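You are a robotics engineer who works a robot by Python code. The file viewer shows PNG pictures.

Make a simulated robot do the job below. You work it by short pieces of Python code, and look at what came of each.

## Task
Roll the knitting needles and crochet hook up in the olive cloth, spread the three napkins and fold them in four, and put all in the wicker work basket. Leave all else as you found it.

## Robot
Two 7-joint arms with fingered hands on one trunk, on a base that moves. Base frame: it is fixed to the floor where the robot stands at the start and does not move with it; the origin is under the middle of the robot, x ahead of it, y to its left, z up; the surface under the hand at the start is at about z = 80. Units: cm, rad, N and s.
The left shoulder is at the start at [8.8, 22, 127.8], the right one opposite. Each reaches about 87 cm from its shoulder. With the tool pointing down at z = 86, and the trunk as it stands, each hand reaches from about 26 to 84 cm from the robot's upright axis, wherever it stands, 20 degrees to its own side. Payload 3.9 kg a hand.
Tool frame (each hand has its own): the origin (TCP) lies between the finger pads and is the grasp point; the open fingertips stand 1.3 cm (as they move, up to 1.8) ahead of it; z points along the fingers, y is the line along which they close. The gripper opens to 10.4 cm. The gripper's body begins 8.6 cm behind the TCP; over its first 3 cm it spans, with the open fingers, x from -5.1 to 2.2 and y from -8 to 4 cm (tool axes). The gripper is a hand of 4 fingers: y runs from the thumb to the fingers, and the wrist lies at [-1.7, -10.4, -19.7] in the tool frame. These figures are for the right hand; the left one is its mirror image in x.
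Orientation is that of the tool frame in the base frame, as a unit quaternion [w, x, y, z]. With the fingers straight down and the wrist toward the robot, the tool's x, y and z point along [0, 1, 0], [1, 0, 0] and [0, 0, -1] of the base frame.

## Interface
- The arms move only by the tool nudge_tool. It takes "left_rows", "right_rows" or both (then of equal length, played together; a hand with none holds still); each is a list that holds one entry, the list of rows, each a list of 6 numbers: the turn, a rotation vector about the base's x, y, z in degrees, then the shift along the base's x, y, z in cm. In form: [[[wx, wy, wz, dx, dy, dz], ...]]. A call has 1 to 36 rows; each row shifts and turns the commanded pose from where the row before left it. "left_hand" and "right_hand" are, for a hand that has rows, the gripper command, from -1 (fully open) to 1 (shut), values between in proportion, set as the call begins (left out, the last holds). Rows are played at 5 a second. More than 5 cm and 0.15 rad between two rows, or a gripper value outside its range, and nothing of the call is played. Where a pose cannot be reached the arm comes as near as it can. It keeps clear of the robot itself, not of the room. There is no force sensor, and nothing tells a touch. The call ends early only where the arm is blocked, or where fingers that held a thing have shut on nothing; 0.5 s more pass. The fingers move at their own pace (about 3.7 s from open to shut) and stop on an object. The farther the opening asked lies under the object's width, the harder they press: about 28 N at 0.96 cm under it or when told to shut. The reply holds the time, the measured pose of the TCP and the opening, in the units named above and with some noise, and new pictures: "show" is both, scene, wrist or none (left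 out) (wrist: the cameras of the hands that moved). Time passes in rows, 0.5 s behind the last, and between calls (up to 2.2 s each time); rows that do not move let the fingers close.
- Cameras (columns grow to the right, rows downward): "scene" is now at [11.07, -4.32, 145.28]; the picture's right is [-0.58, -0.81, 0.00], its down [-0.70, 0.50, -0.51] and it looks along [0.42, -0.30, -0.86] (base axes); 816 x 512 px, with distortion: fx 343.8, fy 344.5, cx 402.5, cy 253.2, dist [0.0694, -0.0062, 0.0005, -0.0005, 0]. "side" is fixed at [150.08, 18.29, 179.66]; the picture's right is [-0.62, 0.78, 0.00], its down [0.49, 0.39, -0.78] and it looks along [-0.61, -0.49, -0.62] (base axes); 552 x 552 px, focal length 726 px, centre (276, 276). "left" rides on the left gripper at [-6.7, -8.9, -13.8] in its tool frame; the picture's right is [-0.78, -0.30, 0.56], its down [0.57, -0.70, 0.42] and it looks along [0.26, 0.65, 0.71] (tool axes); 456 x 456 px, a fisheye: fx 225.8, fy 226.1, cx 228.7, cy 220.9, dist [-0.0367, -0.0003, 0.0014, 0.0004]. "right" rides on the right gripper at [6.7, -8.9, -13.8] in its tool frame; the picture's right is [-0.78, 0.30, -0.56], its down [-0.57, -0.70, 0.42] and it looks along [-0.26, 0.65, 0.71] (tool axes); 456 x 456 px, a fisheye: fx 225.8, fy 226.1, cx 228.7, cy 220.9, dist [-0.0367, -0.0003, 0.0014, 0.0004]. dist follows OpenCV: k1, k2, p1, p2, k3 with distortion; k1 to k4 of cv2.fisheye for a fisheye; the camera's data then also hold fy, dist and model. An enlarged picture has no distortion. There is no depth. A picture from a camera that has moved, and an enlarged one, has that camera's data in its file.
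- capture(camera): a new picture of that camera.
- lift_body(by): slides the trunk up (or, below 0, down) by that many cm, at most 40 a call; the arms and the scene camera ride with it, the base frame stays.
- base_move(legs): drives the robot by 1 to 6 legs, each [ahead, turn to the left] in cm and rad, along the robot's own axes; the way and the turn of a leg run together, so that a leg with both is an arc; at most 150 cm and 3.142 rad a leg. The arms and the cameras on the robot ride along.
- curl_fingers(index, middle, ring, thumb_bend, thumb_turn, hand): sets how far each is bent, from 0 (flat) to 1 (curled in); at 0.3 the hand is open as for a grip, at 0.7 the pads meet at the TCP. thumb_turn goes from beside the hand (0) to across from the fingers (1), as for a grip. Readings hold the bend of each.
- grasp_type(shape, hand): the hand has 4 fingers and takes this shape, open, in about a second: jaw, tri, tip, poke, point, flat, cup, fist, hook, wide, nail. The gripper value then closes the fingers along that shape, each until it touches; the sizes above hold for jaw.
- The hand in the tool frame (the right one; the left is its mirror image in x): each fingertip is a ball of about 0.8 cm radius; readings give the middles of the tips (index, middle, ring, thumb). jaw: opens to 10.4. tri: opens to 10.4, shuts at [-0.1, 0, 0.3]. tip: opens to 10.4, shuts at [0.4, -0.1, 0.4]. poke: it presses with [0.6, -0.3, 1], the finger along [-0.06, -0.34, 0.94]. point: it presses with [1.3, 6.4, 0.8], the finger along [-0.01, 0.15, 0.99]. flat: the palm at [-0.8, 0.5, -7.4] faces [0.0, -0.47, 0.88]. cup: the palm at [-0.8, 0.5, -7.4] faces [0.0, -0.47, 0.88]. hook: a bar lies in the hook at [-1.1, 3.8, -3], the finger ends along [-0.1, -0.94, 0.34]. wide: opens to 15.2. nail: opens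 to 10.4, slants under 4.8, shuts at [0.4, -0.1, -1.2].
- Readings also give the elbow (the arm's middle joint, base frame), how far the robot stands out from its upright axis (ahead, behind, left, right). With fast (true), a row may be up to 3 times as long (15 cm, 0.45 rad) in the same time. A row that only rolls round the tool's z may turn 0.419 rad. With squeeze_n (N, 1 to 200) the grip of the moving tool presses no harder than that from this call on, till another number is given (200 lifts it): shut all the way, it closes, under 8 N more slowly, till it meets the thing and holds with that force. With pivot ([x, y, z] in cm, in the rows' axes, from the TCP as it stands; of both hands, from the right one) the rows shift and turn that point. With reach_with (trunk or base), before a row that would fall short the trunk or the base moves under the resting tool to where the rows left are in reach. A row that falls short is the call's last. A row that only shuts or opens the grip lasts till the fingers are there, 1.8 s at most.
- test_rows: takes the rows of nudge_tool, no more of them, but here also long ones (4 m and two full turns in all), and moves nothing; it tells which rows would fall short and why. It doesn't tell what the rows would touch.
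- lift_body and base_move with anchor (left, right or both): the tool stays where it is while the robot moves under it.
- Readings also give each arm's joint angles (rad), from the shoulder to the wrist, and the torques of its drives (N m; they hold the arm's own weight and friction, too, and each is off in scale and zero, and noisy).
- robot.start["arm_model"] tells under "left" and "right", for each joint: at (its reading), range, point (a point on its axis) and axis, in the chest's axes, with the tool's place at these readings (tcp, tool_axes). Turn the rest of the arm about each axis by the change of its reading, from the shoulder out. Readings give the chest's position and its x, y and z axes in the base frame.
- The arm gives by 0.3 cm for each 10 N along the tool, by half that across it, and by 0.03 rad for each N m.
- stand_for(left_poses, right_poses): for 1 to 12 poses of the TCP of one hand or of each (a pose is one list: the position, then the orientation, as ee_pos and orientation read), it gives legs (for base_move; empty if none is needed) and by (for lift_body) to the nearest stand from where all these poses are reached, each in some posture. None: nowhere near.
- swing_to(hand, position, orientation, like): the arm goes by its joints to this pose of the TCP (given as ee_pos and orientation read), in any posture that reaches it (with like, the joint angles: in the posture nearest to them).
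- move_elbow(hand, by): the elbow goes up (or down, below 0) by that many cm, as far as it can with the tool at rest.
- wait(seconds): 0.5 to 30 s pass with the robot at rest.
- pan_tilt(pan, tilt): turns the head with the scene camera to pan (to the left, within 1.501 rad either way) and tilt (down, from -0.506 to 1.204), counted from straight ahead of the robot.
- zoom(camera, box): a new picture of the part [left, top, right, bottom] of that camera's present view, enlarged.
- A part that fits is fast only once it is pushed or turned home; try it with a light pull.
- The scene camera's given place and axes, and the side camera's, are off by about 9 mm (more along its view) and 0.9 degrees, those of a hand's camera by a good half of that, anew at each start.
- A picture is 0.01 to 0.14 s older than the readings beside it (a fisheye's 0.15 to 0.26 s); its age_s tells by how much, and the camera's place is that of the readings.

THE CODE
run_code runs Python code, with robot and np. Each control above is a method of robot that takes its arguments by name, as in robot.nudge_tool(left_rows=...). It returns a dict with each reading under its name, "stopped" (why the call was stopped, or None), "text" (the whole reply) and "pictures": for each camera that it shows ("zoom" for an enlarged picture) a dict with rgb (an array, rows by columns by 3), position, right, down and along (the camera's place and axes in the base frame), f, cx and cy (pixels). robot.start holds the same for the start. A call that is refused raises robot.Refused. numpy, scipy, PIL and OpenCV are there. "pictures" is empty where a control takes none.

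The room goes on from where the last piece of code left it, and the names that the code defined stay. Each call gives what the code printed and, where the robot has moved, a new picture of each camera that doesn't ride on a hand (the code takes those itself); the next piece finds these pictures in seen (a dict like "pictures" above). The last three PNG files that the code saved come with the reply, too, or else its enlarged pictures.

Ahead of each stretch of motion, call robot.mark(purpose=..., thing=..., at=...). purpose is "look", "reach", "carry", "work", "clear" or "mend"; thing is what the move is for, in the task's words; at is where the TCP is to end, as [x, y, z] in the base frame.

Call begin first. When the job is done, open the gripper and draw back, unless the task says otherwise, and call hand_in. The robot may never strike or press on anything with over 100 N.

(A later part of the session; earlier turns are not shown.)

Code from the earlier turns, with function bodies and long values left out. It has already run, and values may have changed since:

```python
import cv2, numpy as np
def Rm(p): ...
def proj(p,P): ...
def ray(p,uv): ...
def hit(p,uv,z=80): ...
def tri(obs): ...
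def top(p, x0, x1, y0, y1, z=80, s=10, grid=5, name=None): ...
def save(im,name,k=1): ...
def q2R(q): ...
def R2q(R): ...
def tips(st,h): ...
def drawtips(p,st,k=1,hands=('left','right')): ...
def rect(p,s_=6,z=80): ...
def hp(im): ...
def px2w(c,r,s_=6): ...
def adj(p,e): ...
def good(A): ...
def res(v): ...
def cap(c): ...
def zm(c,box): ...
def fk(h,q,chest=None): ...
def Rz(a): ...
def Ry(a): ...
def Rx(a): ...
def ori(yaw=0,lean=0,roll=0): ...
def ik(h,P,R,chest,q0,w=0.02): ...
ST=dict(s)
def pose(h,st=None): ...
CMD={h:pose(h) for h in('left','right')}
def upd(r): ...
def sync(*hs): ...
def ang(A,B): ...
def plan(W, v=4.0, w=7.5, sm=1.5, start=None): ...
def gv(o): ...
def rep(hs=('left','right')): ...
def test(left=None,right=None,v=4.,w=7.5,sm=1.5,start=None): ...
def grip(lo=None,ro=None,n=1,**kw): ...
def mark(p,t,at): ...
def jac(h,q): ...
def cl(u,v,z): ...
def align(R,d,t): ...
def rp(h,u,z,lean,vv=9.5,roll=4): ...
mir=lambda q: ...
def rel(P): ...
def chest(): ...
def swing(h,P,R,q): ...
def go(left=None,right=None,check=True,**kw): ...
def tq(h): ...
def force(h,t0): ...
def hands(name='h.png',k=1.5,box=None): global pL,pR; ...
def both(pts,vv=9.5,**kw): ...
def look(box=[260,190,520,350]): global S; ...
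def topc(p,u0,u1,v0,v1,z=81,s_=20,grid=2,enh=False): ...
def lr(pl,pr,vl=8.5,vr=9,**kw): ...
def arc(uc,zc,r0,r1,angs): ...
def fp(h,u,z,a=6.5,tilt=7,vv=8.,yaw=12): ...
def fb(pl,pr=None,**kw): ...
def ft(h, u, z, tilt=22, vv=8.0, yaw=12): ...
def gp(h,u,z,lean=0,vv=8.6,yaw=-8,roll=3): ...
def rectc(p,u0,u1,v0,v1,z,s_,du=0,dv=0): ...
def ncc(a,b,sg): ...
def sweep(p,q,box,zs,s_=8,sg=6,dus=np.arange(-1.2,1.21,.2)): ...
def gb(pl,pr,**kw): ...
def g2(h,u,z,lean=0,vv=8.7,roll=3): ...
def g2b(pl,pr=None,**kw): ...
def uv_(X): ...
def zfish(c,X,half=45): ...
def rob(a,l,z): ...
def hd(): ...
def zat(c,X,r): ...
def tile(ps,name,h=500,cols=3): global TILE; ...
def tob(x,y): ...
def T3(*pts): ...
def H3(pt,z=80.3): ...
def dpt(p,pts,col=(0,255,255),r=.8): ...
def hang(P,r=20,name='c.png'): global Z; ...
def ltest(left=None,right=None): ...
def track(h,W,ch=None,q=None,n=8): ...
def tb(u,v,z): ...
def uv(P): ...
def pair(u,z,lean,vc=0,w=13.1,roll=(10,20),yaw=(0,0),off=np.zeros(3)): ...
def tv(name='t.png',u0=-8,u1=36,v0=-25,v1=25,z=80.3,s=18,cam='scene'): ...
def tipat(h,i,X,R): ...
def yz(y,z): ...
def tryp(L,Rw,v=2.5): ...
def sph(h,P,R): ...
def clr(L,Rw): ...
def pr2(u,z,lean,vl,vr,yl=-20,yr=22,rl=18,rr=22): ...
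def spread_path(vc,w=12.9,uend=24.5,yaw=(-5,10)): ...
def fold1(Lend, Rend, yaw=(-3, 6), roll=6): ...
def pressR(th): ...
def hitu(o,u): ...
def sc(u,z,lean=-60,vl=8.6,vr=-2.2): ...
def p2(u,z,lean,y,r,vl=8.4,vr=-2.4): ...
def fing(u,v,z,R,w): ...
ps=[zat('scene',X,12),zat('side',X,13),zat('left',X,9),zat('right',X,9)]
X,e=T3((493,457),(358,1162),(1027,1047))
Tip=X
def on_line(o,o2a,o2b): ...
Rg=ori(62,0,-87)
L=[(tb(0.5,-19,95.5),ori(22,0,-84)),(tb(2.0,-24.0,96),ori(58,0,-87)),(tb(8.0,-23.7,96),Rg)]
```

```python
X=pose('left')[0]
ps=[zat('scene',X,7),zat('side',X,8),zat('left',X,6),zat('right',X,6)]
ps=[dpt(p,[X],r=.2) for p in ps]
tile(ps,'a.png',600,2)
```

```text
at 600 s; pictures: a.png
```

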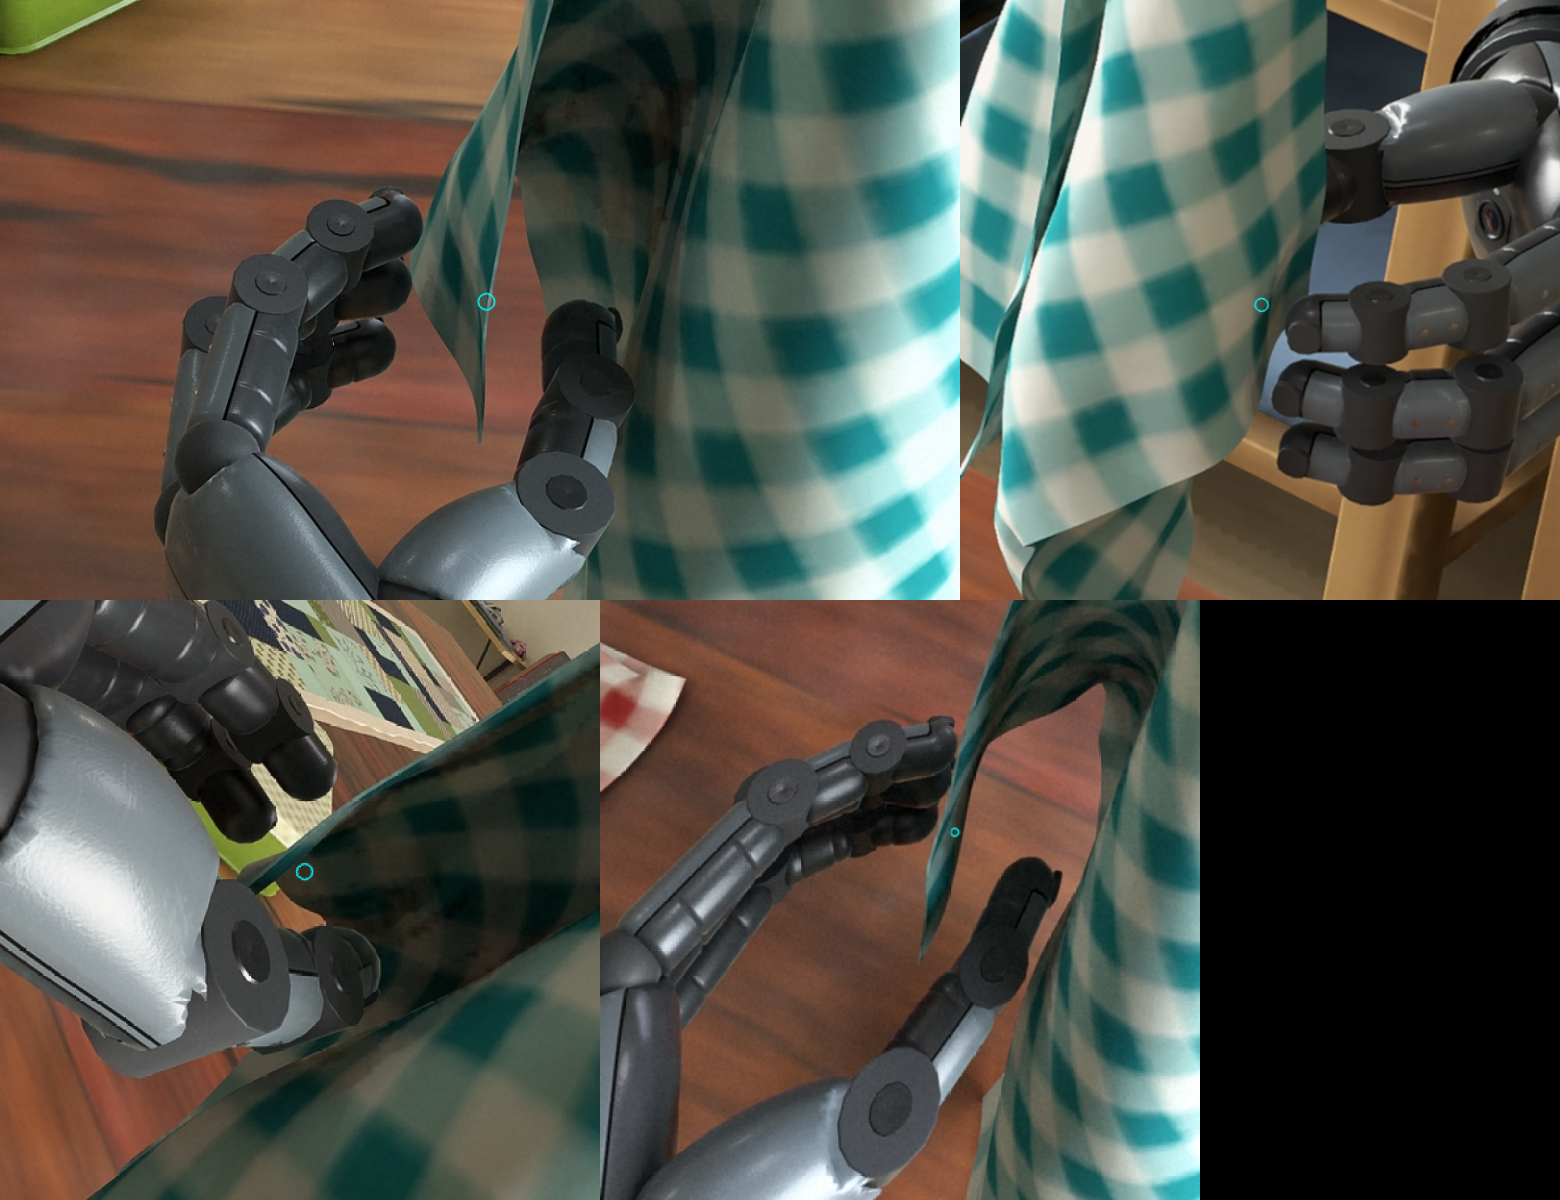

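```python
mark('work','teal napkin second corner',CMD['left'][0])
grip(lo=0,n=7,squeeze_n=15);print(ST['left_fingertips'])
X=pose('left')[0]
ps=[zat('scene',X,7),zat('left',X,6),zat('right',X,6)]
tile(ps,'a.png',450,3)
def spread2(vc,w=12.9,uend=24.5,yaw=(-10,5),rl=20,rr=32):
    S=[(2,113,-8,1),(-3,109,-3,1),(-3,101,0,.8),(7,88.5,0,.4),(16,85,0,.25),(uend,82.8,-5,.2),(uend+.5,82.1,0,.2)]
    W=[pair(u,z,l,vc,w=w,yaw=yaw,roll=(max(6,min(rl,32*k)),max(6,min(rr,32*k)))) for u,z,l,k in S]
    return [a for a,b in W],[b for a,b in W]
L,Rw=spread2(-25,w=12.7)
L=[(tb(6,-17,102),ori(35,0,-68))]+L;Rw=[(tb(7,-34,115),ori(-3,-12,28))]+Rw
print([round(np.linalg.norm(a[0]-b[0]),1) for a,b in zip(L,Rw)],np.linalg.norm(CMD['left'][0]-CMD['right'][0]))
test(left=L,right=Rw,v=3.5)
```

```text
left [ 30.57 -32.51  96.06] err [ 0.05 -0.05  0.06] 0.4 gap 0.0 lowtip 92.36 q [ 0.12  0.16 -1.    1.83  1.84  1.34 -0.22] elb [-5.4  -0.01 98.09]
[[-0.63, 0.19, 0.39], [1.08, 0.27, 0.5], [2.9, -0.03, 0.02], [0.15, -1.12, 0.38]]
[np.float64(21.4), np.float64(25.4), np.float64(25.4), np.float64(25.4), np.float64(25.4), np.float64(25.4), np.float64(25.4), np.float64(25.4)] 21.94743720802044
30 left hand would fall short: row 6, 7, 8, 9, 10, 11, 12, 13, 14, 15, 29 (row 6: joint 5 at its end (1 is at the shoulder); short by 0.8 cm and 0.07 rad; another posture of the arm reaches the last pose; with reach_with the robot looks for a place from which the rows are in reach)
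right hand would fall short: row 6, 7, 8, 9, 10, 11, 12, 13, 14, 15, 16 (row 6: joint 3, 4 at its end (1 is at the shoulder); short by 0.5 cm and 0.0 rad; another posture of the arm reaches the last pose; with reach_with the robot looks for a place from which the rows are in reach)
left fingertips at the last pose, as now bent (base frame): [[48.7, -23.9, 81.8], [49.3, -22.3, 81.5], [49.6, -20.4, 81.8], [47.7, -22.8, 81.7]]
right fingertips at the last pose, as now bent (base frame): [[46.4, -47.7, 81.8], [46.0, -49.5, 81.6], [45.6, -51.3, 81.9], [45.3, -48.4, 81.8]]
at 603 s; pictures: scene, side, a.png
```

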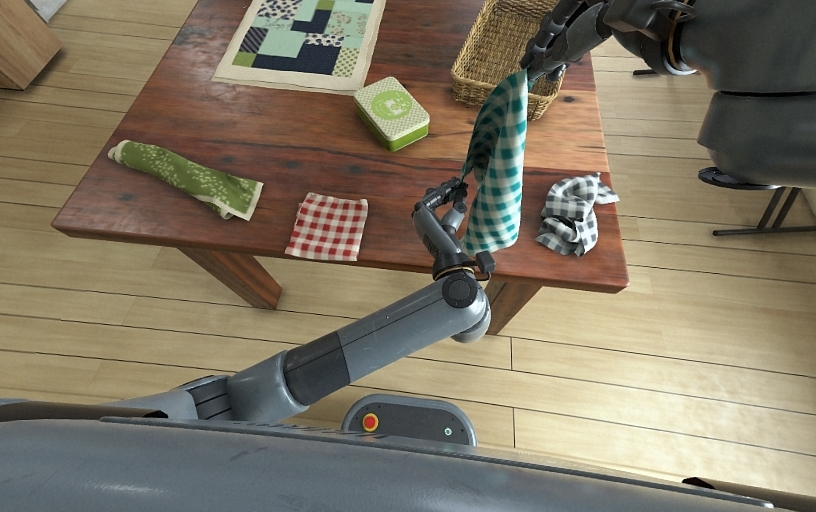

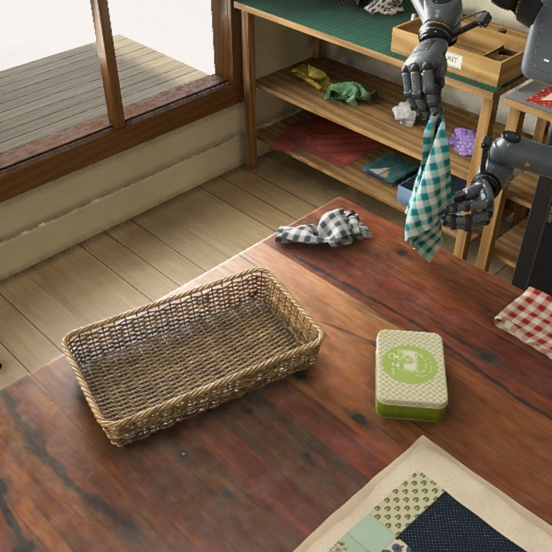

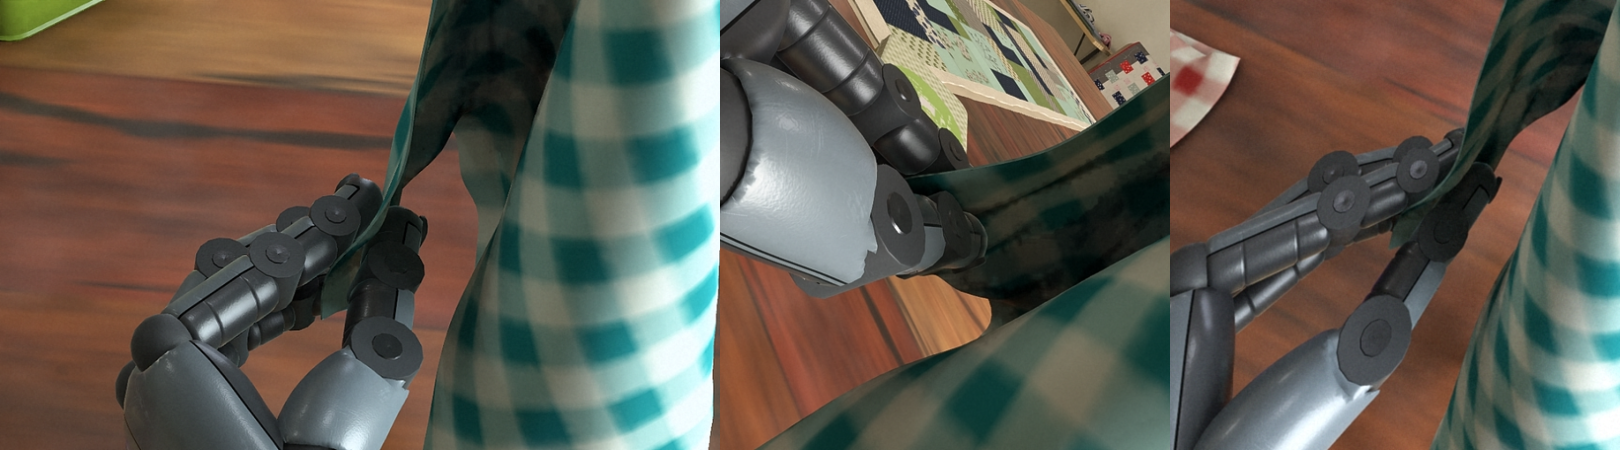

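```python
def spread2(vc,w=12.9,uend=24.5,yaw=(-10,5),rl=30,rr=35,lnl=0,lnr=14):
    S=[(3,113,1,1),(-3,109,1,1),(-3,101,.6,.8),(7,88.5,0,.4),(16,85,0,.25),(uend,82.8,0,.2),(uend+.5,82.1,0,.2)]
    L=[];Rw=[]
    for i,(u,z,a,k) in enumerate(S):
        e=-5 if i==5 else 0
        L.append((tb(u,vc+w,z),ori(-6.6+yaw[0],lnl*a+e,-max(6,rl*k))));Rw.append((tb(u,vc-w,z),ori(-6.6+yaw[1],lnr*a+e,max(6,rr*k))))
    return L,Rw
L,Rw=spread2(-25,w=12.7)
L=[(tb(6,-19,99),ori(22,0,-80)),(tb(4,-14,105),ori(-14,0,-62))]+L;Rw=[(tb(8,-32,116),ori(-4,-8,28)),(tb(6,-35,115),ori(-3,3,32))]+Rw
print([round(np.linalg.norm(a[0]-b[0]),1) for a,b in zip(L,Rw)])
test(left=L,right=Rw,v=3.5,w=8)
```

```text
[np.float64(21.5), np.float64(23.3), np.float64(25.4), np.float64(25.4), np.float64(25.4), np.float64(25.4), np.float64(25.4), np.float64(25.4), np.float64(25.4)]
31 left hand would fall short: row 14, 15, 16, 17 (row 14: joint 3, 5 at its end (1 is at the shoulder); short by 0.6 cm and 0.035 rad; another posture of the arm reaches the last pose; with reach_with the robot looks for a place from which the rows are in reach)
right hand would fall short: row 17, 18, 19 (row 17: joint 4 at its end (1 is at the shoulder); short by 2.9 cm and 0.0 rad; another posture of the arm reaches the last pose; with reach_with the robot looks for a place from which the rows are in reach)
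left fingertips at the last pose, as now bent (base frame): [[48.8, -23.9, 81.8], [49.4, -22.2, 81.5], [49.6, -20.4, 81.8], [47.7, -22.8, 81.7]]
right fingertips at the last pose, as now bent (base frame): [[46.4, -47.7, 81.8], [46.0, -49.5, 81.5], [45.6, -51.3, 81.8], [45.3, -48.4, 81.8]]
at 603 s; pictures: scene, side
```

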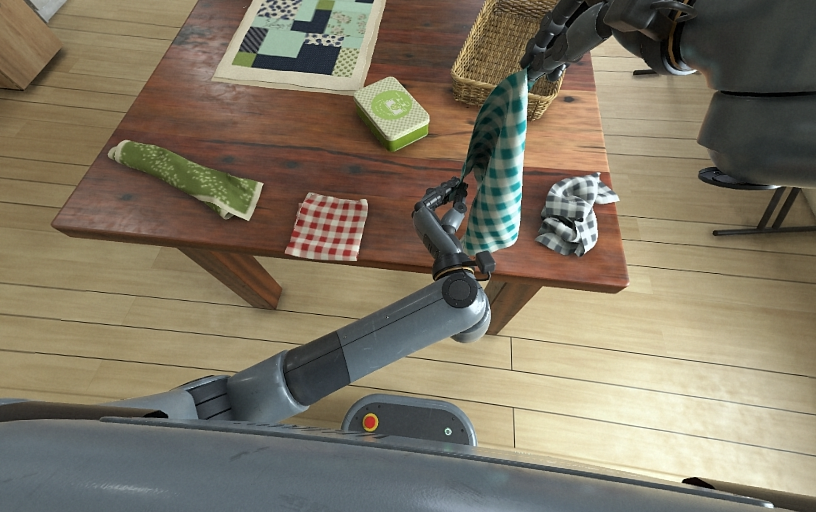

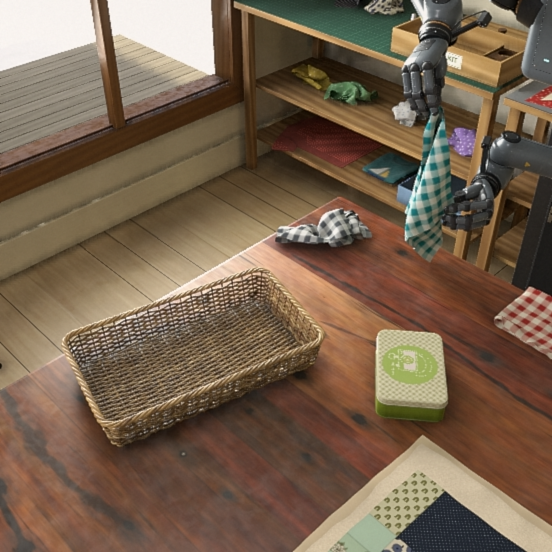

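```python
def mk(S,vc,w):
    L=[(tb(u,vc+w,z),ori(-6.6+l[0],l[1],-l[2])) for u,z,l,r in S];Rw=[(tb(u,vc-w,z),ori(-6.6+r[0],r[1],r[2])) for u,z,l,r in S];return L,Rw
S=[(3,113,(-12,0,36),(5,14,35)),(-2.5,109,(-14,0,36),(5,20,38)),(-2.5,102,(-14,0,34),(5,22,38)),(7,88.5,(-10,0,20),(5,8,18)),(16,85,(-10,0,10),(5,0,9)),(24.5,82.8,(-10,-5,7),(5,-5,6)),(25,82.1,(-10,0,7),(5,0,6))]
L,Rw=mk(S,-25,12.7)
L=[(tb(6,-19,99),ori(22,0,-80)),(tb(4,-14,105),ori(-16,0,-62))]+L;Rw=[(tb(8,-32,116),ori(-4,-8,28)),(tb(6,-35,115),ori(-3,3,32))]+Rw
test(left=L,right=Rw,v=3.5,w=8)
```

```text
30 left hand would fall short: row 14, 15, 16, 26 (row 14: joint 3, 5 at its end (1 is at the shoulder); short by 0.3 cm and 0.017 rad; another posture of the arm reaches the last pose; with reach_with the robot looks for a place from which the rows are in reach)
left fingertips at the last pose, as now bent (base frame): [[48.7, -23.9, 81.8], [49.3, -22.2, 81.5], [49.6, -20.4, 81.8], [47.7, -22.8, 81.7]]
right fingertips at the last pose, as now bent (base frame): [[46.4, -47.7, 81.8], [46.0, -49.5, 81.6], [45.6, -51.3, 81.9], [45.3, -48.4, 81.8]]
at 603 s; pictures: scene, side
```

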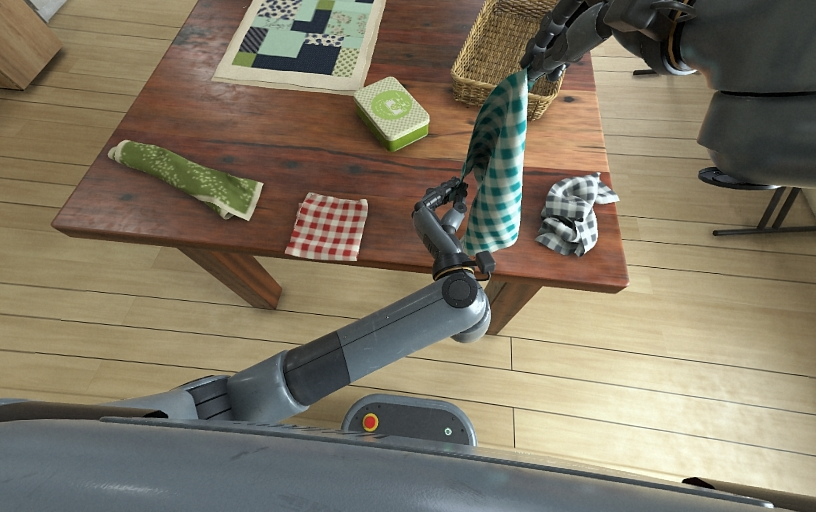

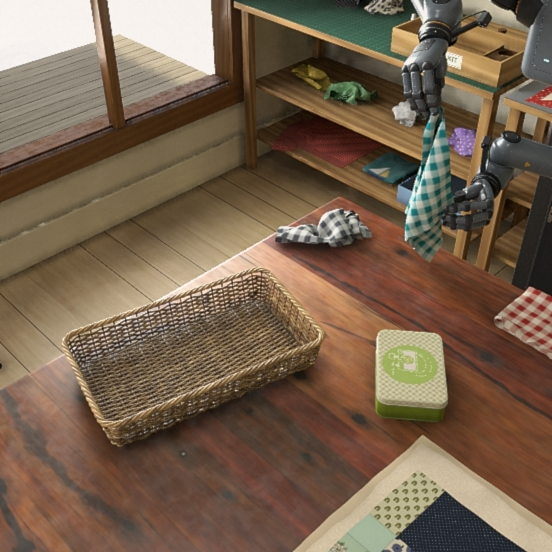

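```python
def trows(left=None,right=None,v=3.5,w=8):
    W={h:x for h,x in(('left',left),('right',right)) if x};rows,_=plan(W,v,w,1.5)
    t=robot.test_rows(**{h+'_rows':[rows[h][:36]] for h in rows})['text'];return t[:t.find('fingertips')-5][:260]
for ln,rl,yw in[(-15,30,-10),(-15,22,-10),(0,22,-10),(-25,30,-10),(10,25,-10)]:
    S=[(3,113,(yw,ln,rl),(5,14,35)),(-2.5,109,(yw,ln,rl),(5,20,38)),(-2.5,102,(yw,ln*.8,rl-4),(5,22,38)),(7,88.5,(-10,0,15),(5,8,18)),(16,85,(-10,0,10),(5,0,9)),(24.5,82.8,(-10,-5,7),(5,-5,6)),(25,82.1,(-10,0,7),(5,0,6))]
    L,Rw=mk(S,-25,12.7)
    L=[(tb(6,-19,99),ori(22,0,-80)),(tb(4,-14,105),ori(-16,0,-62))]+L;Rw=[(tb(8,-32,116),ori(-4,-8,28)),(tb(6,-35,115),ori(-3,3,32))]+Rw
    print(ln,rl,yw,trows(L,Rw))
```

```text
-15 30 -10 left hand would fall short: row 15, 16, 17, 18 (row 15: joint 3, 5 at its end (1 is at the shoulder); short by 1.3 cm and 0.087 rad; another posture of the arm reaches the last pose; with reach_with the robot looks for a place from which the rows are in reach)
-15 22 -10 left hand would fall short: row 15, 16, 17, 19 (row 15: joint 3, 5 at its end (1 is at the shoulder); short by 1.1 cm and 0.105 rad; another posture of the arm reaches the last pose; with reach_with the robot looks for a place from which the rows are in reach)
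0 22 -10 left hand would fall short: row 15, 16, 17, 18 (row 15: joint 3, 5 at its end (1 is at the shoulder); short by 1.4 cm and 0.105 rad; another posture of the arm reaches the last pose; with reach_with the robot looks for a place from which the rows are in reach)
-25 30 -10 left hand would fall short: row 16, 17, 18, 19 (row 16: joint 4, 5 at its end (1 is at the shoulder); short by 1.3 cm and 0.122 rad; another posture of the arm reaches the last pose; with reach_with the robot looks for a place from which the rows are in reach)
10 25 -10 left hand would fall short: row 15, 16, 17, 18 (row 15: joint 3, 5 at its end (1 is at the shoulder); short by 0.9 cm and 0.07 rad; another posture of the arm reaches the last pose; with reach_with the robot looks for a place from which the rows are in reach)
at 603 s; pictures: scene, side
```

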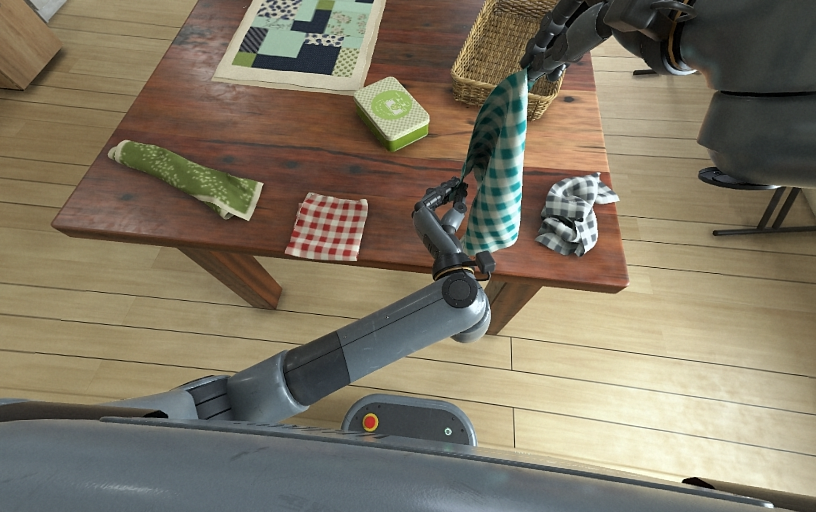

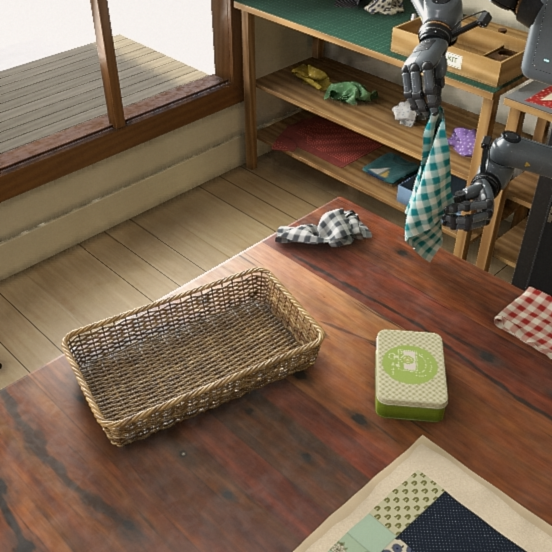

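```python
S=[(3,113,(-12,0,36),(5,14,35))]
L,Rw=mk(S,-25,12.5)
L=[(tb(6,-19,99),ori(22,0,-80)),(tb(4,-14,105),ori(-16,0,-62))]+L;Rw=[(tb(8,-32,116),ori(-4,-8,28)),(tb(6,-35,115),ori(-3,3,32))]+Rw
mark('work','teal napkin',Rw[-1][0])
go(left=L,right=Rw,v=3.2,w=8,post=1)
```

```text
left hand would fall short: row 15, 16 (row 15: joint 3, 5 at its end (1 is at the shoulder); short by 0.7 cm and 0.035 rad; another posture of the arm reaches the last pose; with reach_with the robot looks for a place from which the rows are in reach)
left fingertips at the last pose, as now bent (base frame): [[26.8, -21.6, 113.1], [27.4, -20.4, 112.0], [27.6, -18.6, 111.3], [25.8, -20.6, 112.6]]
right fingertips at the last pose, as now bent (base frame): [[24.6, -44.8, 112.9], [23.9, -46.3, 112.0], [23.4, -48.0, 111.5], [23.4, -45.4, 112.9]]
Traceback (most recent call last):
  File "code238", line 5, in <module>
    go(left=L,right=Rw,v=3.2,w=8,post=1)
    ~~^^^^^^^^^^^^^^^^^^^^^^^^^^^^^^^^^^
  File "code31", line 10, in go
    if 'fall short' in t: print(t[:700]);raise RuntimeError('would fall short')
                                         ^^^^^^^^^^^^^^^^^^^^^^^^^^^^^^^^^^^^^^
RuntimeError: would fall short
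at 603 s; pictures: scene, side
```

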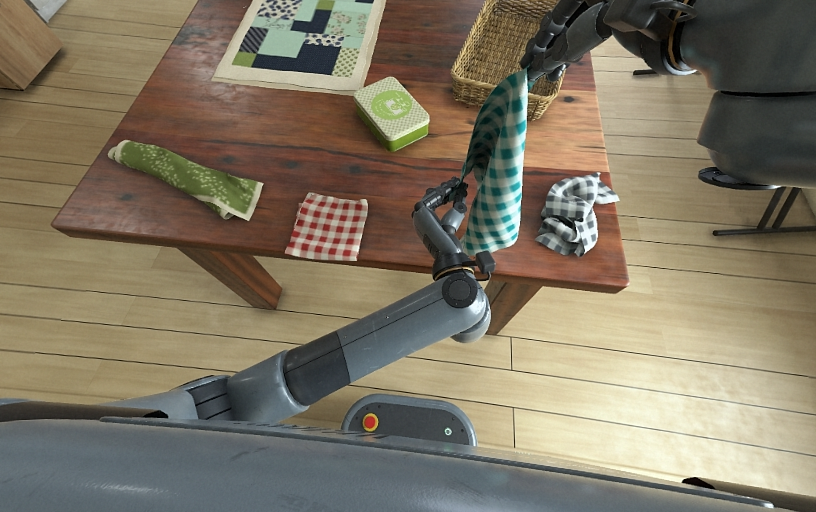

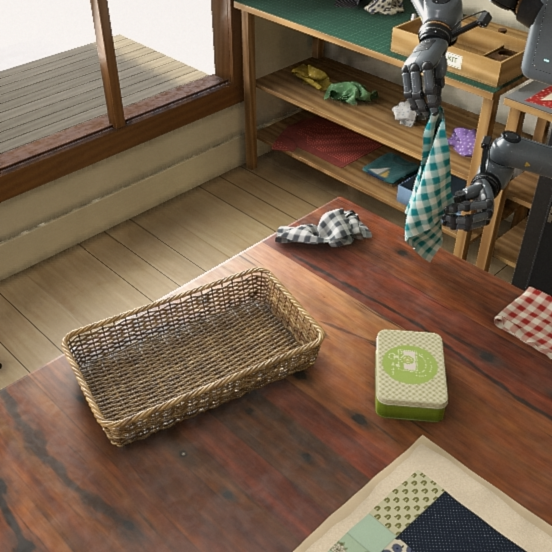

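```python
ps=[zat('scene',tb(3,-25,103),20),cap('left'),cap('right'),zat('side',tb(3,-25,101),22)]
tile(ps,'a.png',600,2)
print([ (j['range']) for j in robot.start['arm_model']['left']['joints']] if 'joints' in robot.start['arm_model']['left'] else robot.start['arm_model']['left'].keys())
```

```text
dict_keys(['at', 'range', 'point', 'axis', 'slides', 'tcp', 'tool_axes'])
at 603 s; pictures: a.png
```

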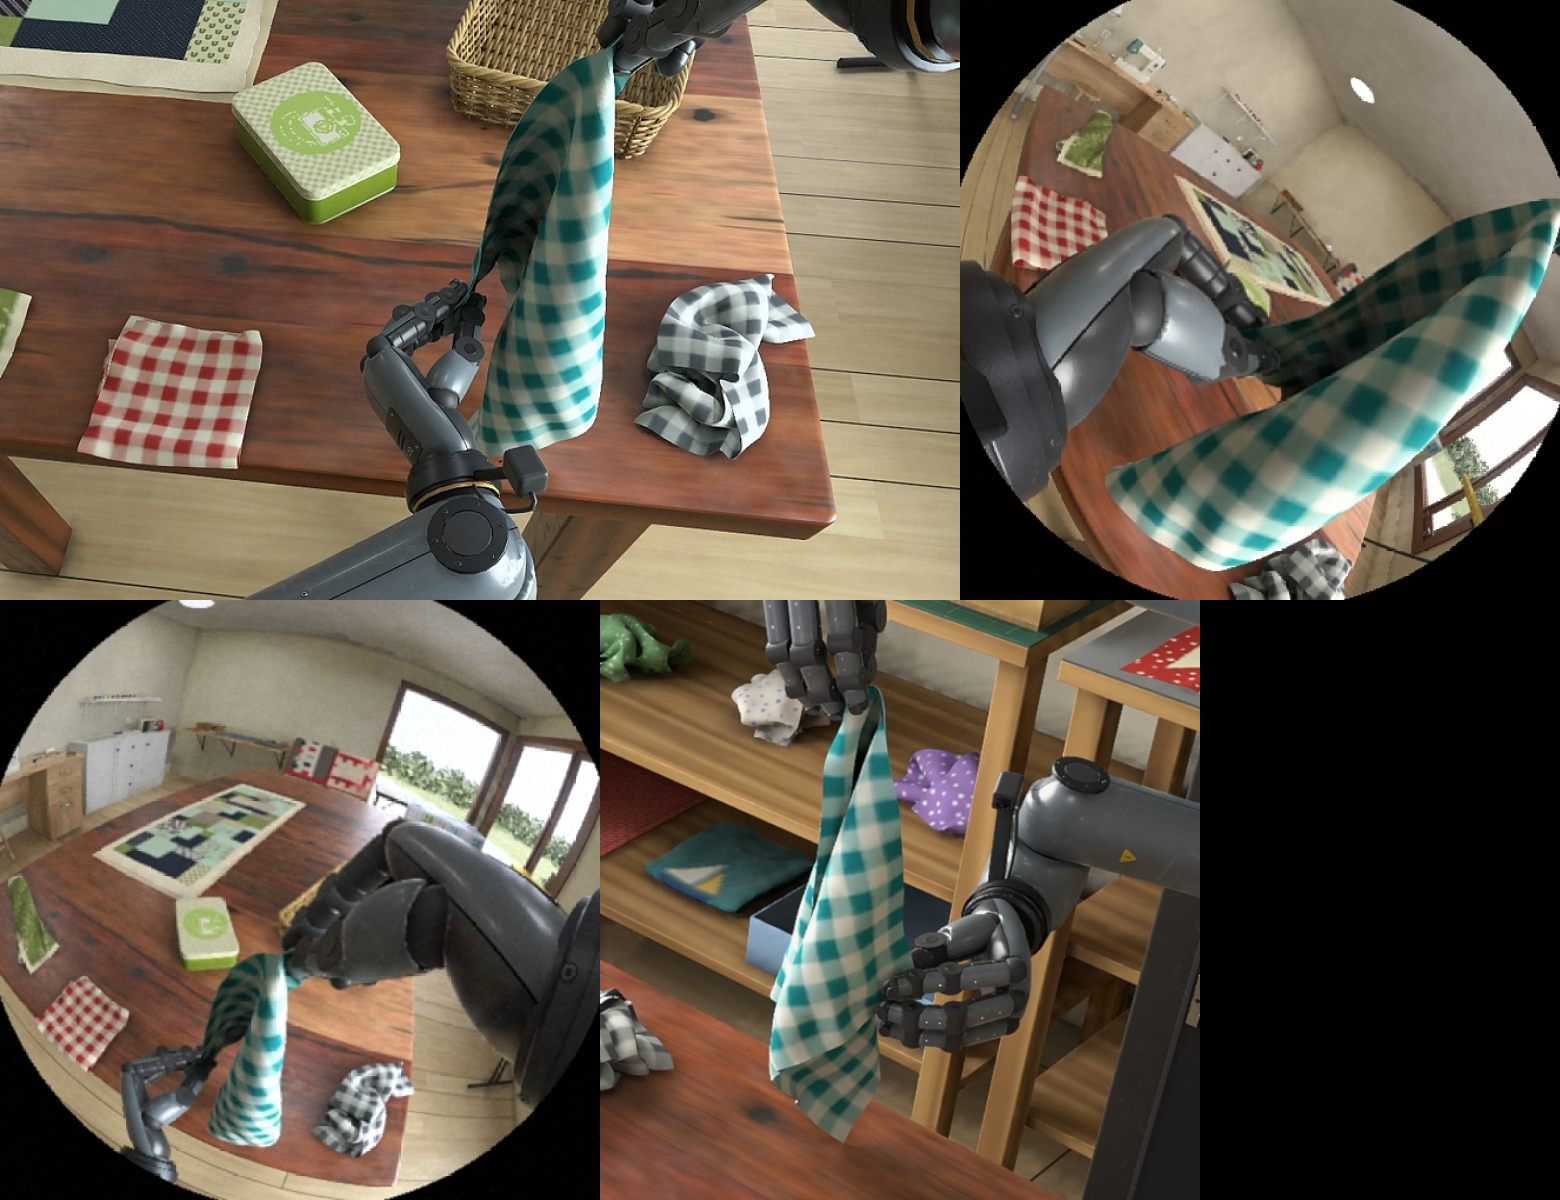

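```python
print(np.round(robot.start['arm_model']['left']['range'],2).tolist())
track('left',L)
for name,Lt in {
 'a':[(tb(6,-19,99),ori(22,0,-80)),(tb(5,-14,102),ori(-22,0,-70)),(tb(5,-12.5,106),ori(-22,0,-35)),(tb(4,-12.5,113),ori(-18,0,-30))],
 'b':[(tb(6,-19,99),ori(22,0,-80)),(tb(6,-14,102),ori(-22,0,-70)),(tb(8,-12.5,106),ori(-22,0,-35)),(tb(8,-12.5,113),ori(-18,0,-30))],
 'c':[(tb(6,-19,98),ori(30,0,-55)),(tb(6,-14,101),ori(0,0,-30)),(tb(5,-12.5,106),ori(-18,0,-25)),(tb(4,-12.5,113),ori(-18,0,-30))],
 'd':[(tb(6,-19,98),ori(30,15,-65)),(tb(6,-14,101),ori(0,20,-45)),(tb(5,-12.5,106),ori(-18,15,-30)),(tb(4,-12.5,113),ori(-18,10,-30))]}.items():
    print(name,trows(left=Lt));track('left',Lt)
```

```text
[[-1.15, 2.97], [-0.4, 2.57], [-2.57, 2.57], [0.03, 2.51], [-2.86, 2.86], [-2.01, 2.01], [-3.0, 3.0]]
[ 0.23  0.91 -0.87  2.24  2.55  0.69 -0.32] 0.0
[ 1.21  1.5  -1.5   2.24  2.83 -0.02 -0.12] 0.0
[ 2.54  1.25 -2.55  2.32  2.84 -0.04  0.15] 1.73
a every row is in reach

[ 0.23  0.91 -0.87  2.24  2.55  0.69 -0.32] 0.0
[ 0.69  1.32 -1.01  2.03  2.71 -0.31 -0.15] 0.0
[ 2.32  1.14 -2.49  2.27  2.77  0.11  0.11] 0.0
[ 2.57  1.14 -2.55  2.27  2.84 -0.06  0.19] 2.62
b every row is in reach

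[ 0.23  0.91 -0.87  2.24  2.55  0.69 -0.32] 0.0
[ 0.71  1.3  -1.02  1.99  2.71 -0.32 -0.15] 0.0
[ 2.25  1.12 -2.43  2.18  2.68  0.07  0.2 ] 0.0
[ 2.55  1.06 -2.55  2.18  2.84 -0.05  0.23] 1.12
c left hand would fall short: row 7, 8, 9, 10, 11, 12, 13, 14, 15, 16, 17 (row 7: joint 5 at its end (1 is at the shoulder); short by 1.0 cm and 0.122 rad; another posture of the arm reaches the last pose; with reach_with the robot looks for a place from which t
[-0.12  0.34 -0.52  2.28  2.84  0.99 -1.44] 1.42
[-0.08 -0.38 -0.18  2.3   2.84  1.52 -2.89] 5.49
[ 0.14 -0.37 -0.12  2.32  2.84  1.81 -2.98] 8.68
[ 0.32 -0.38 -0.06  2.39  2.84  1.99 -2.98] 8.89
d left hand would fall short: row 6, 7, 8, 9, 10, 11, 12, 13, 14, 15, 16, 18 (row 6: joint 5 at its end (1 is at the shoulder); short by 0.8 cm and 0.105 rad; another posture of the arm reaches the last pose; with reach_with the robot looks for a place from whic
[ 0.47  0.93 -1.05  2.27  2.84  1.03 -0.29] 3.16
[ 2.25  0.86 -2.54  2.21  2.71  0.26  0.84] 0.0
[ 2.44  0.94 -2.54  2.19  2.62 -0.1   0.56] 0.0
[ 2.54  1.28 -2.54  2.39  1.77 -0.25  1.25] 0.0
at 603 s; pictures: scene, side
```

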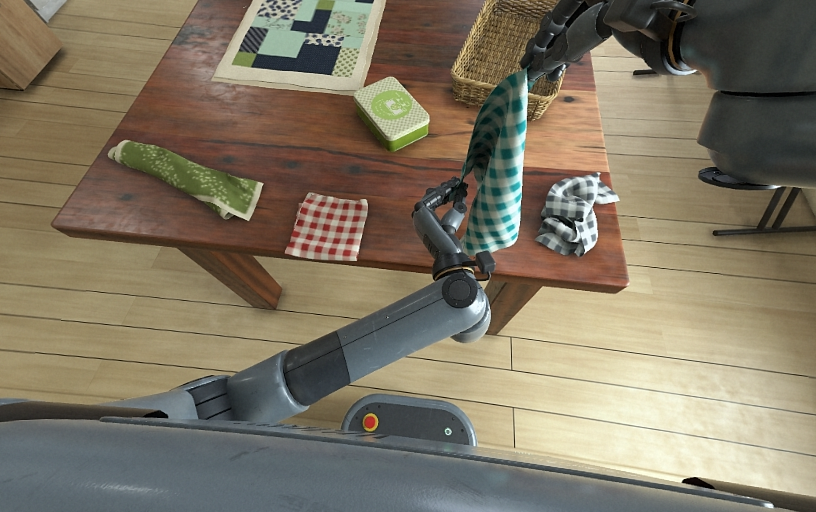

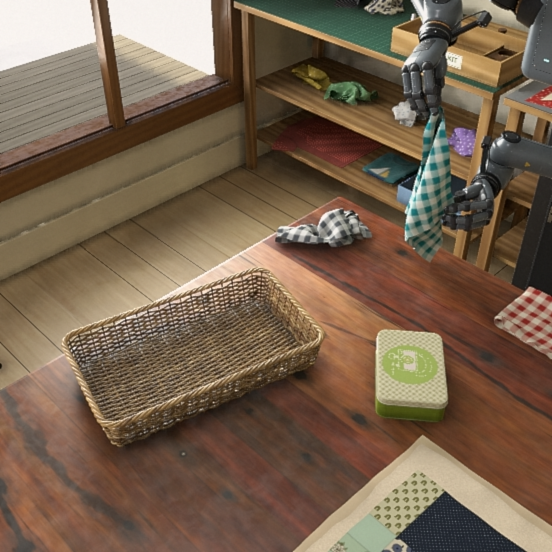

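```python
for name,Lt in {
 'a':[(tb(7,-21,96),ori(20,0,-88)),(tb(6,-17,96),ori(-22,0,-82)),(tb(6,-13,101),ori(-22,15,-52)),(tb(5,-12.5,107),ori(-18,15,-30)),(tb(3,-12.5,113),ori(-16,8,-28))],
 'b':[(tb(8,-21,96),ori(20,0,-92)),(tb(8,-17,96),ori(-22,0,-88)),(tb(8,-13,100),ori(-25,15,-50)),(tb(7,-12.5,105),ori(-20,15,-25)),(tb(3,-12.5,113),ori(-16,8,-25))]}.items():
    print(name,trows(left=Lt));track('left',Lt)
```

```text
a every row is in reach

[ 0.21  0.77 -0.94  2.07  2.16  0.6   0.01] 0.0
[ 0.19  0.75 -0.52  1.81  2.13 -0.62  0.06] 0.0
[ 0.59  1.21 -0.82  2.13  1.57 -0.67  0.94] 0.0
[ 0.83  1.27 -0.84  2.3   1.33 -1.02  1.22] 0.0
[ 0.85  1.4  -0.73  2.46  1.31 -1.03  1.34] 0.0
b every row is in reach

[ 0.21  0.73 -0.95  2.02  2.    0.59  0.18] 0.0
[ 0.86  1.   -1.65  1.67  0.85  0.7   1.74] 0.0
[ 1.7   1.19 -2.29  1.91  0.44  0.31  2.29] 0.0
[ 2.14  1.11 -2.55  1.94 -0.23  0.26  2.98] 1.36
[ 2.27  1.39 -2.55  2.13 -0.35  0.25  2.98] 4.52
at 603 s; pictures: scene, side
```

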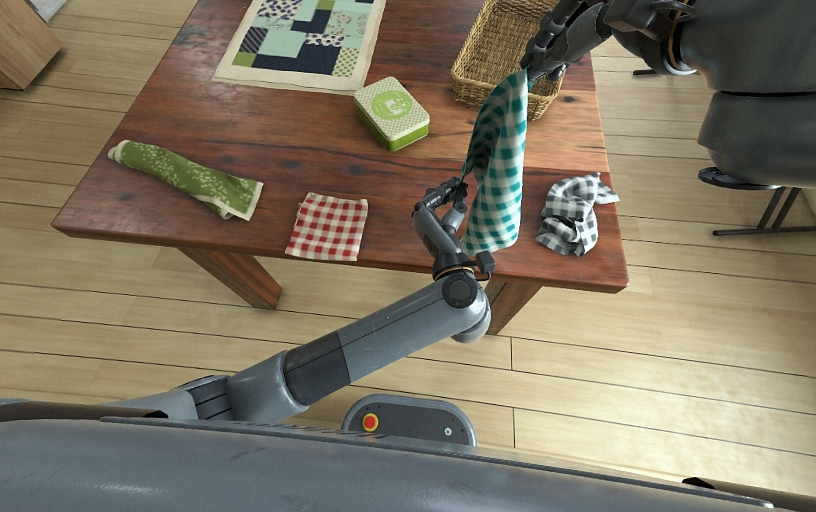

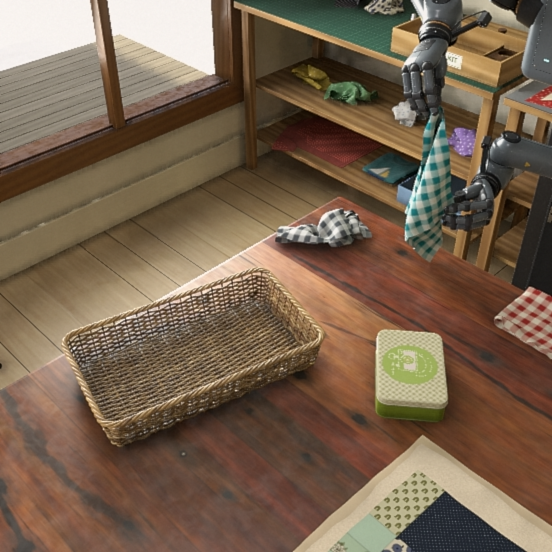

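```python
L=[(tb(7,-21,96),ori(20,0,-88)),(tb(6,-17.5,96.5),ori(-22,0,-82)),(tb(6,-14,101),ori(-22,15,-52)),(tb(5,-12.8,107),ori(-18,15,-30)),(tb(3.5,-12.5,113),ori(-16,10,-28))]
Rw=[(tb(8.5,-30,116.3),ori(-5,-13,26)),(tb(8,-30.5,115),ori(-4,-8,28)),(tb(7,-32.5,114),ori(-3,0,30)),(tb(5,-35.5,113.3),ori(-2,8,33)),(tb(3.5,-37.5,113),ori(-1.6,14,35))]
print([round(np.linalg.norm(a[0]-b[0]),1) for a,b in zip(L,Rw)])
mark('work','teal napkin',Rw[-1][0])
go(left=L,right=Rw,v=3.2,w=8,post=1)
```

```text
[np.float64(22.3), np.float64(22.7), np.float64(22.6), np.float64(23.6), np.float64(25.0)]
left [ 27.38 -20.91 112.97] err [ 0.04 -0.09 -0.03] 0.3 gap 0.0 lowtip 110.82 q [ 0.76  1.26 -0.61  2.41  1.31 -1.17  1.3 ] elb [  6.99  21.7  123.13]
right [ 24.41 -45.7  113.15] err [-0.06 -0.05  0.15] 0.3 gap 0.0 lowtip 110.71 q [ 1.98  1.87 -1.99  2.41  1.86 -0.67  0.96] elb [-13.51 -72.98 137.89]
at 608 s; pictures: scene, side
```

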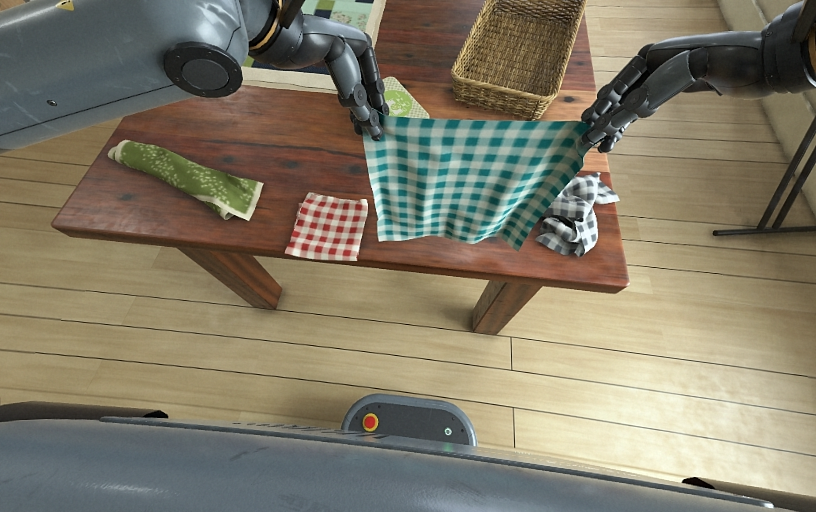

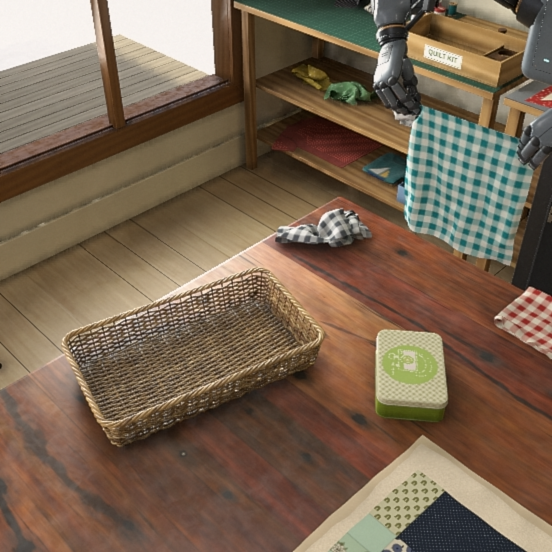

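```python
ps=[zat('scene',tb(3,-25,103),20),cap('left'),cap('right'),zat('side',tb(3,-25,101),22)]
tile(ps,'a.png',600,2)
```

```text
at 611 s; pictures: a.png
```

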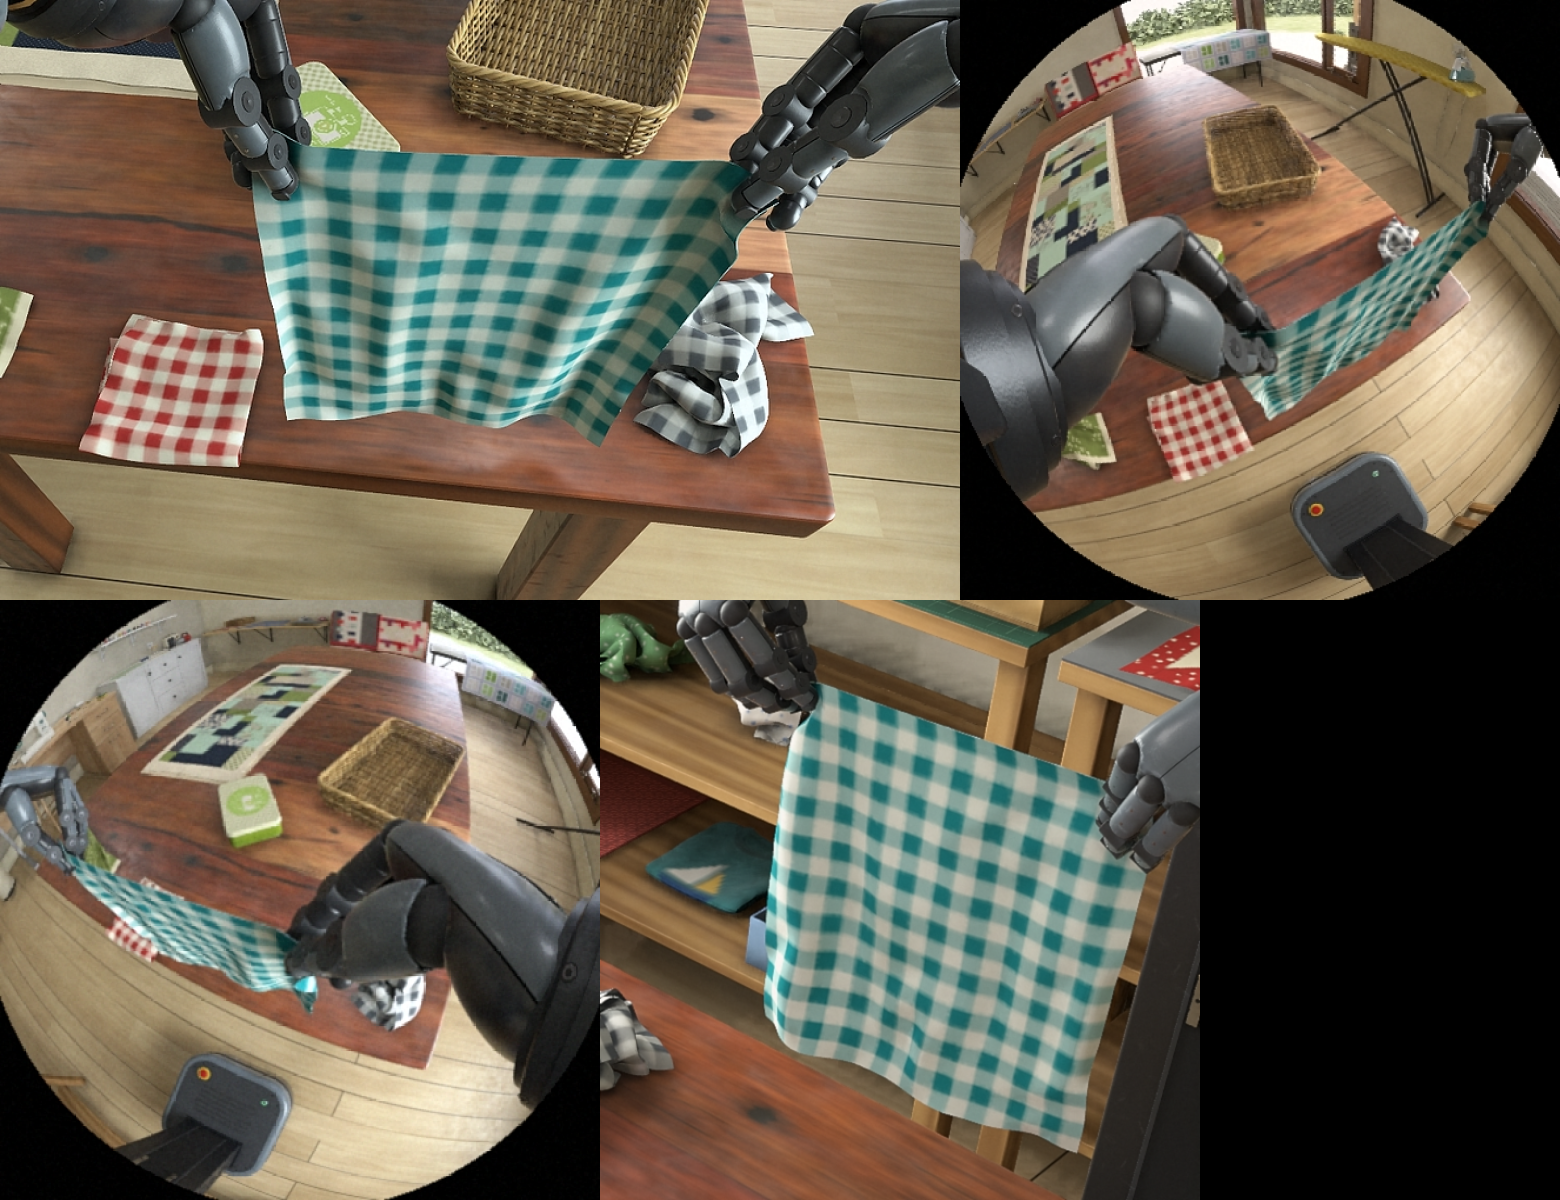

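```python
for rr,lr in[(20,28),(25,25),(30,22)]:
    S=[(-2.5,109.5,(-10,14,26),(5,lr,rr+4)),(-2.5,102,(-10,10,24),(5,lr,rr)),(7,88.5,(-9,0,14),(5,8,14)),(16,85,(-8,0,10),(5,0,8)),(24.5,82.8,(-8,-5,7),(5,-5,6)),(25,82.1,(-8,0,7),(5,0,6))]
    L,Rw=mk(S,-25,12.65);print(rr,lr,trows(L,Rw,v=[3,3,2.8,2.5,2,1.2],w=7.5))
```

```text
20 28 every row is in reach

25 25 every row is in reach

30 22 every row is in reach
at 611 s; pictures: scene, side
```

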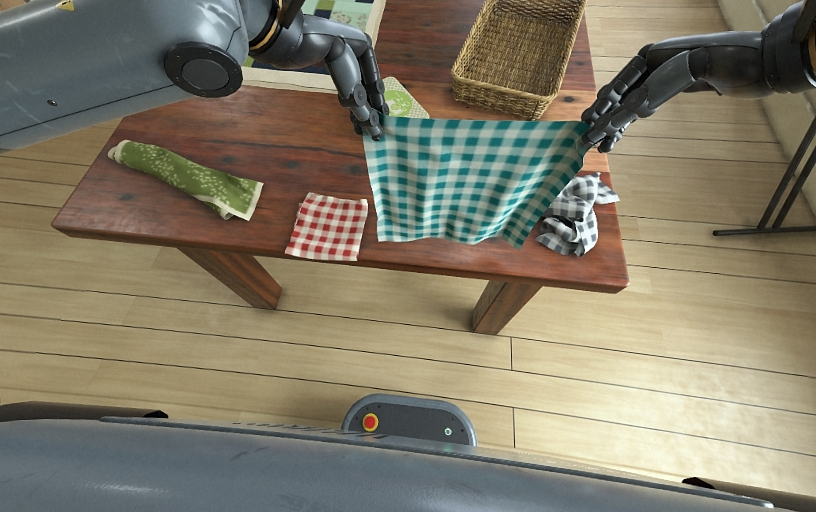

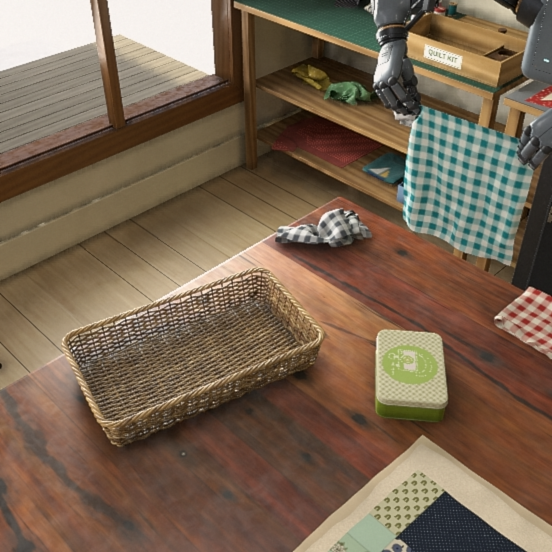

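```python
rr,lr=22,26
S=[(-2.5,109.5,(-10,14,26),(5,lr,rr+4)),(-2.5,102,(-10,10,24),(5,lr,rr)),(7,88.5,(-9,0,14),(5,8,14)),(16,85,(-8,-6,10),(5,0,8)),(23.6,82.8,(-8,-14,7),(5,-5,6)),(24.1,82.0,(-8,-14,7),(5,-2,6))]
L,Rw=mk(S,-25.3,12.65)
mark('work','teal napkin',Rw[-1][0])
go(left=L,right=Rw,v=[3,3,2.8,2.5,2,1.2],post=3)
```

```text
left [ 47.89 -23.41  82.3 ] err [ 0.1  -0.07  0.3 ] 0.2 gap 0.0 lowtip 80.76 q [ 0.42  0.23 -0.6   1.26  0.02 -0.65  0.69] elb [  4.19   0.7  101.68]
right [ 44.78 -48.52  82.15] err [-0.1  -0.05  0.15] 0.4 gap 0.0 lowtip 80.73 q [ 1.2   0.88 -1.93  1.35  0.42 -0.34  1.76] elb [  8.2  -63.99 122.  ]
at 617 s; pictures: scene, side
```

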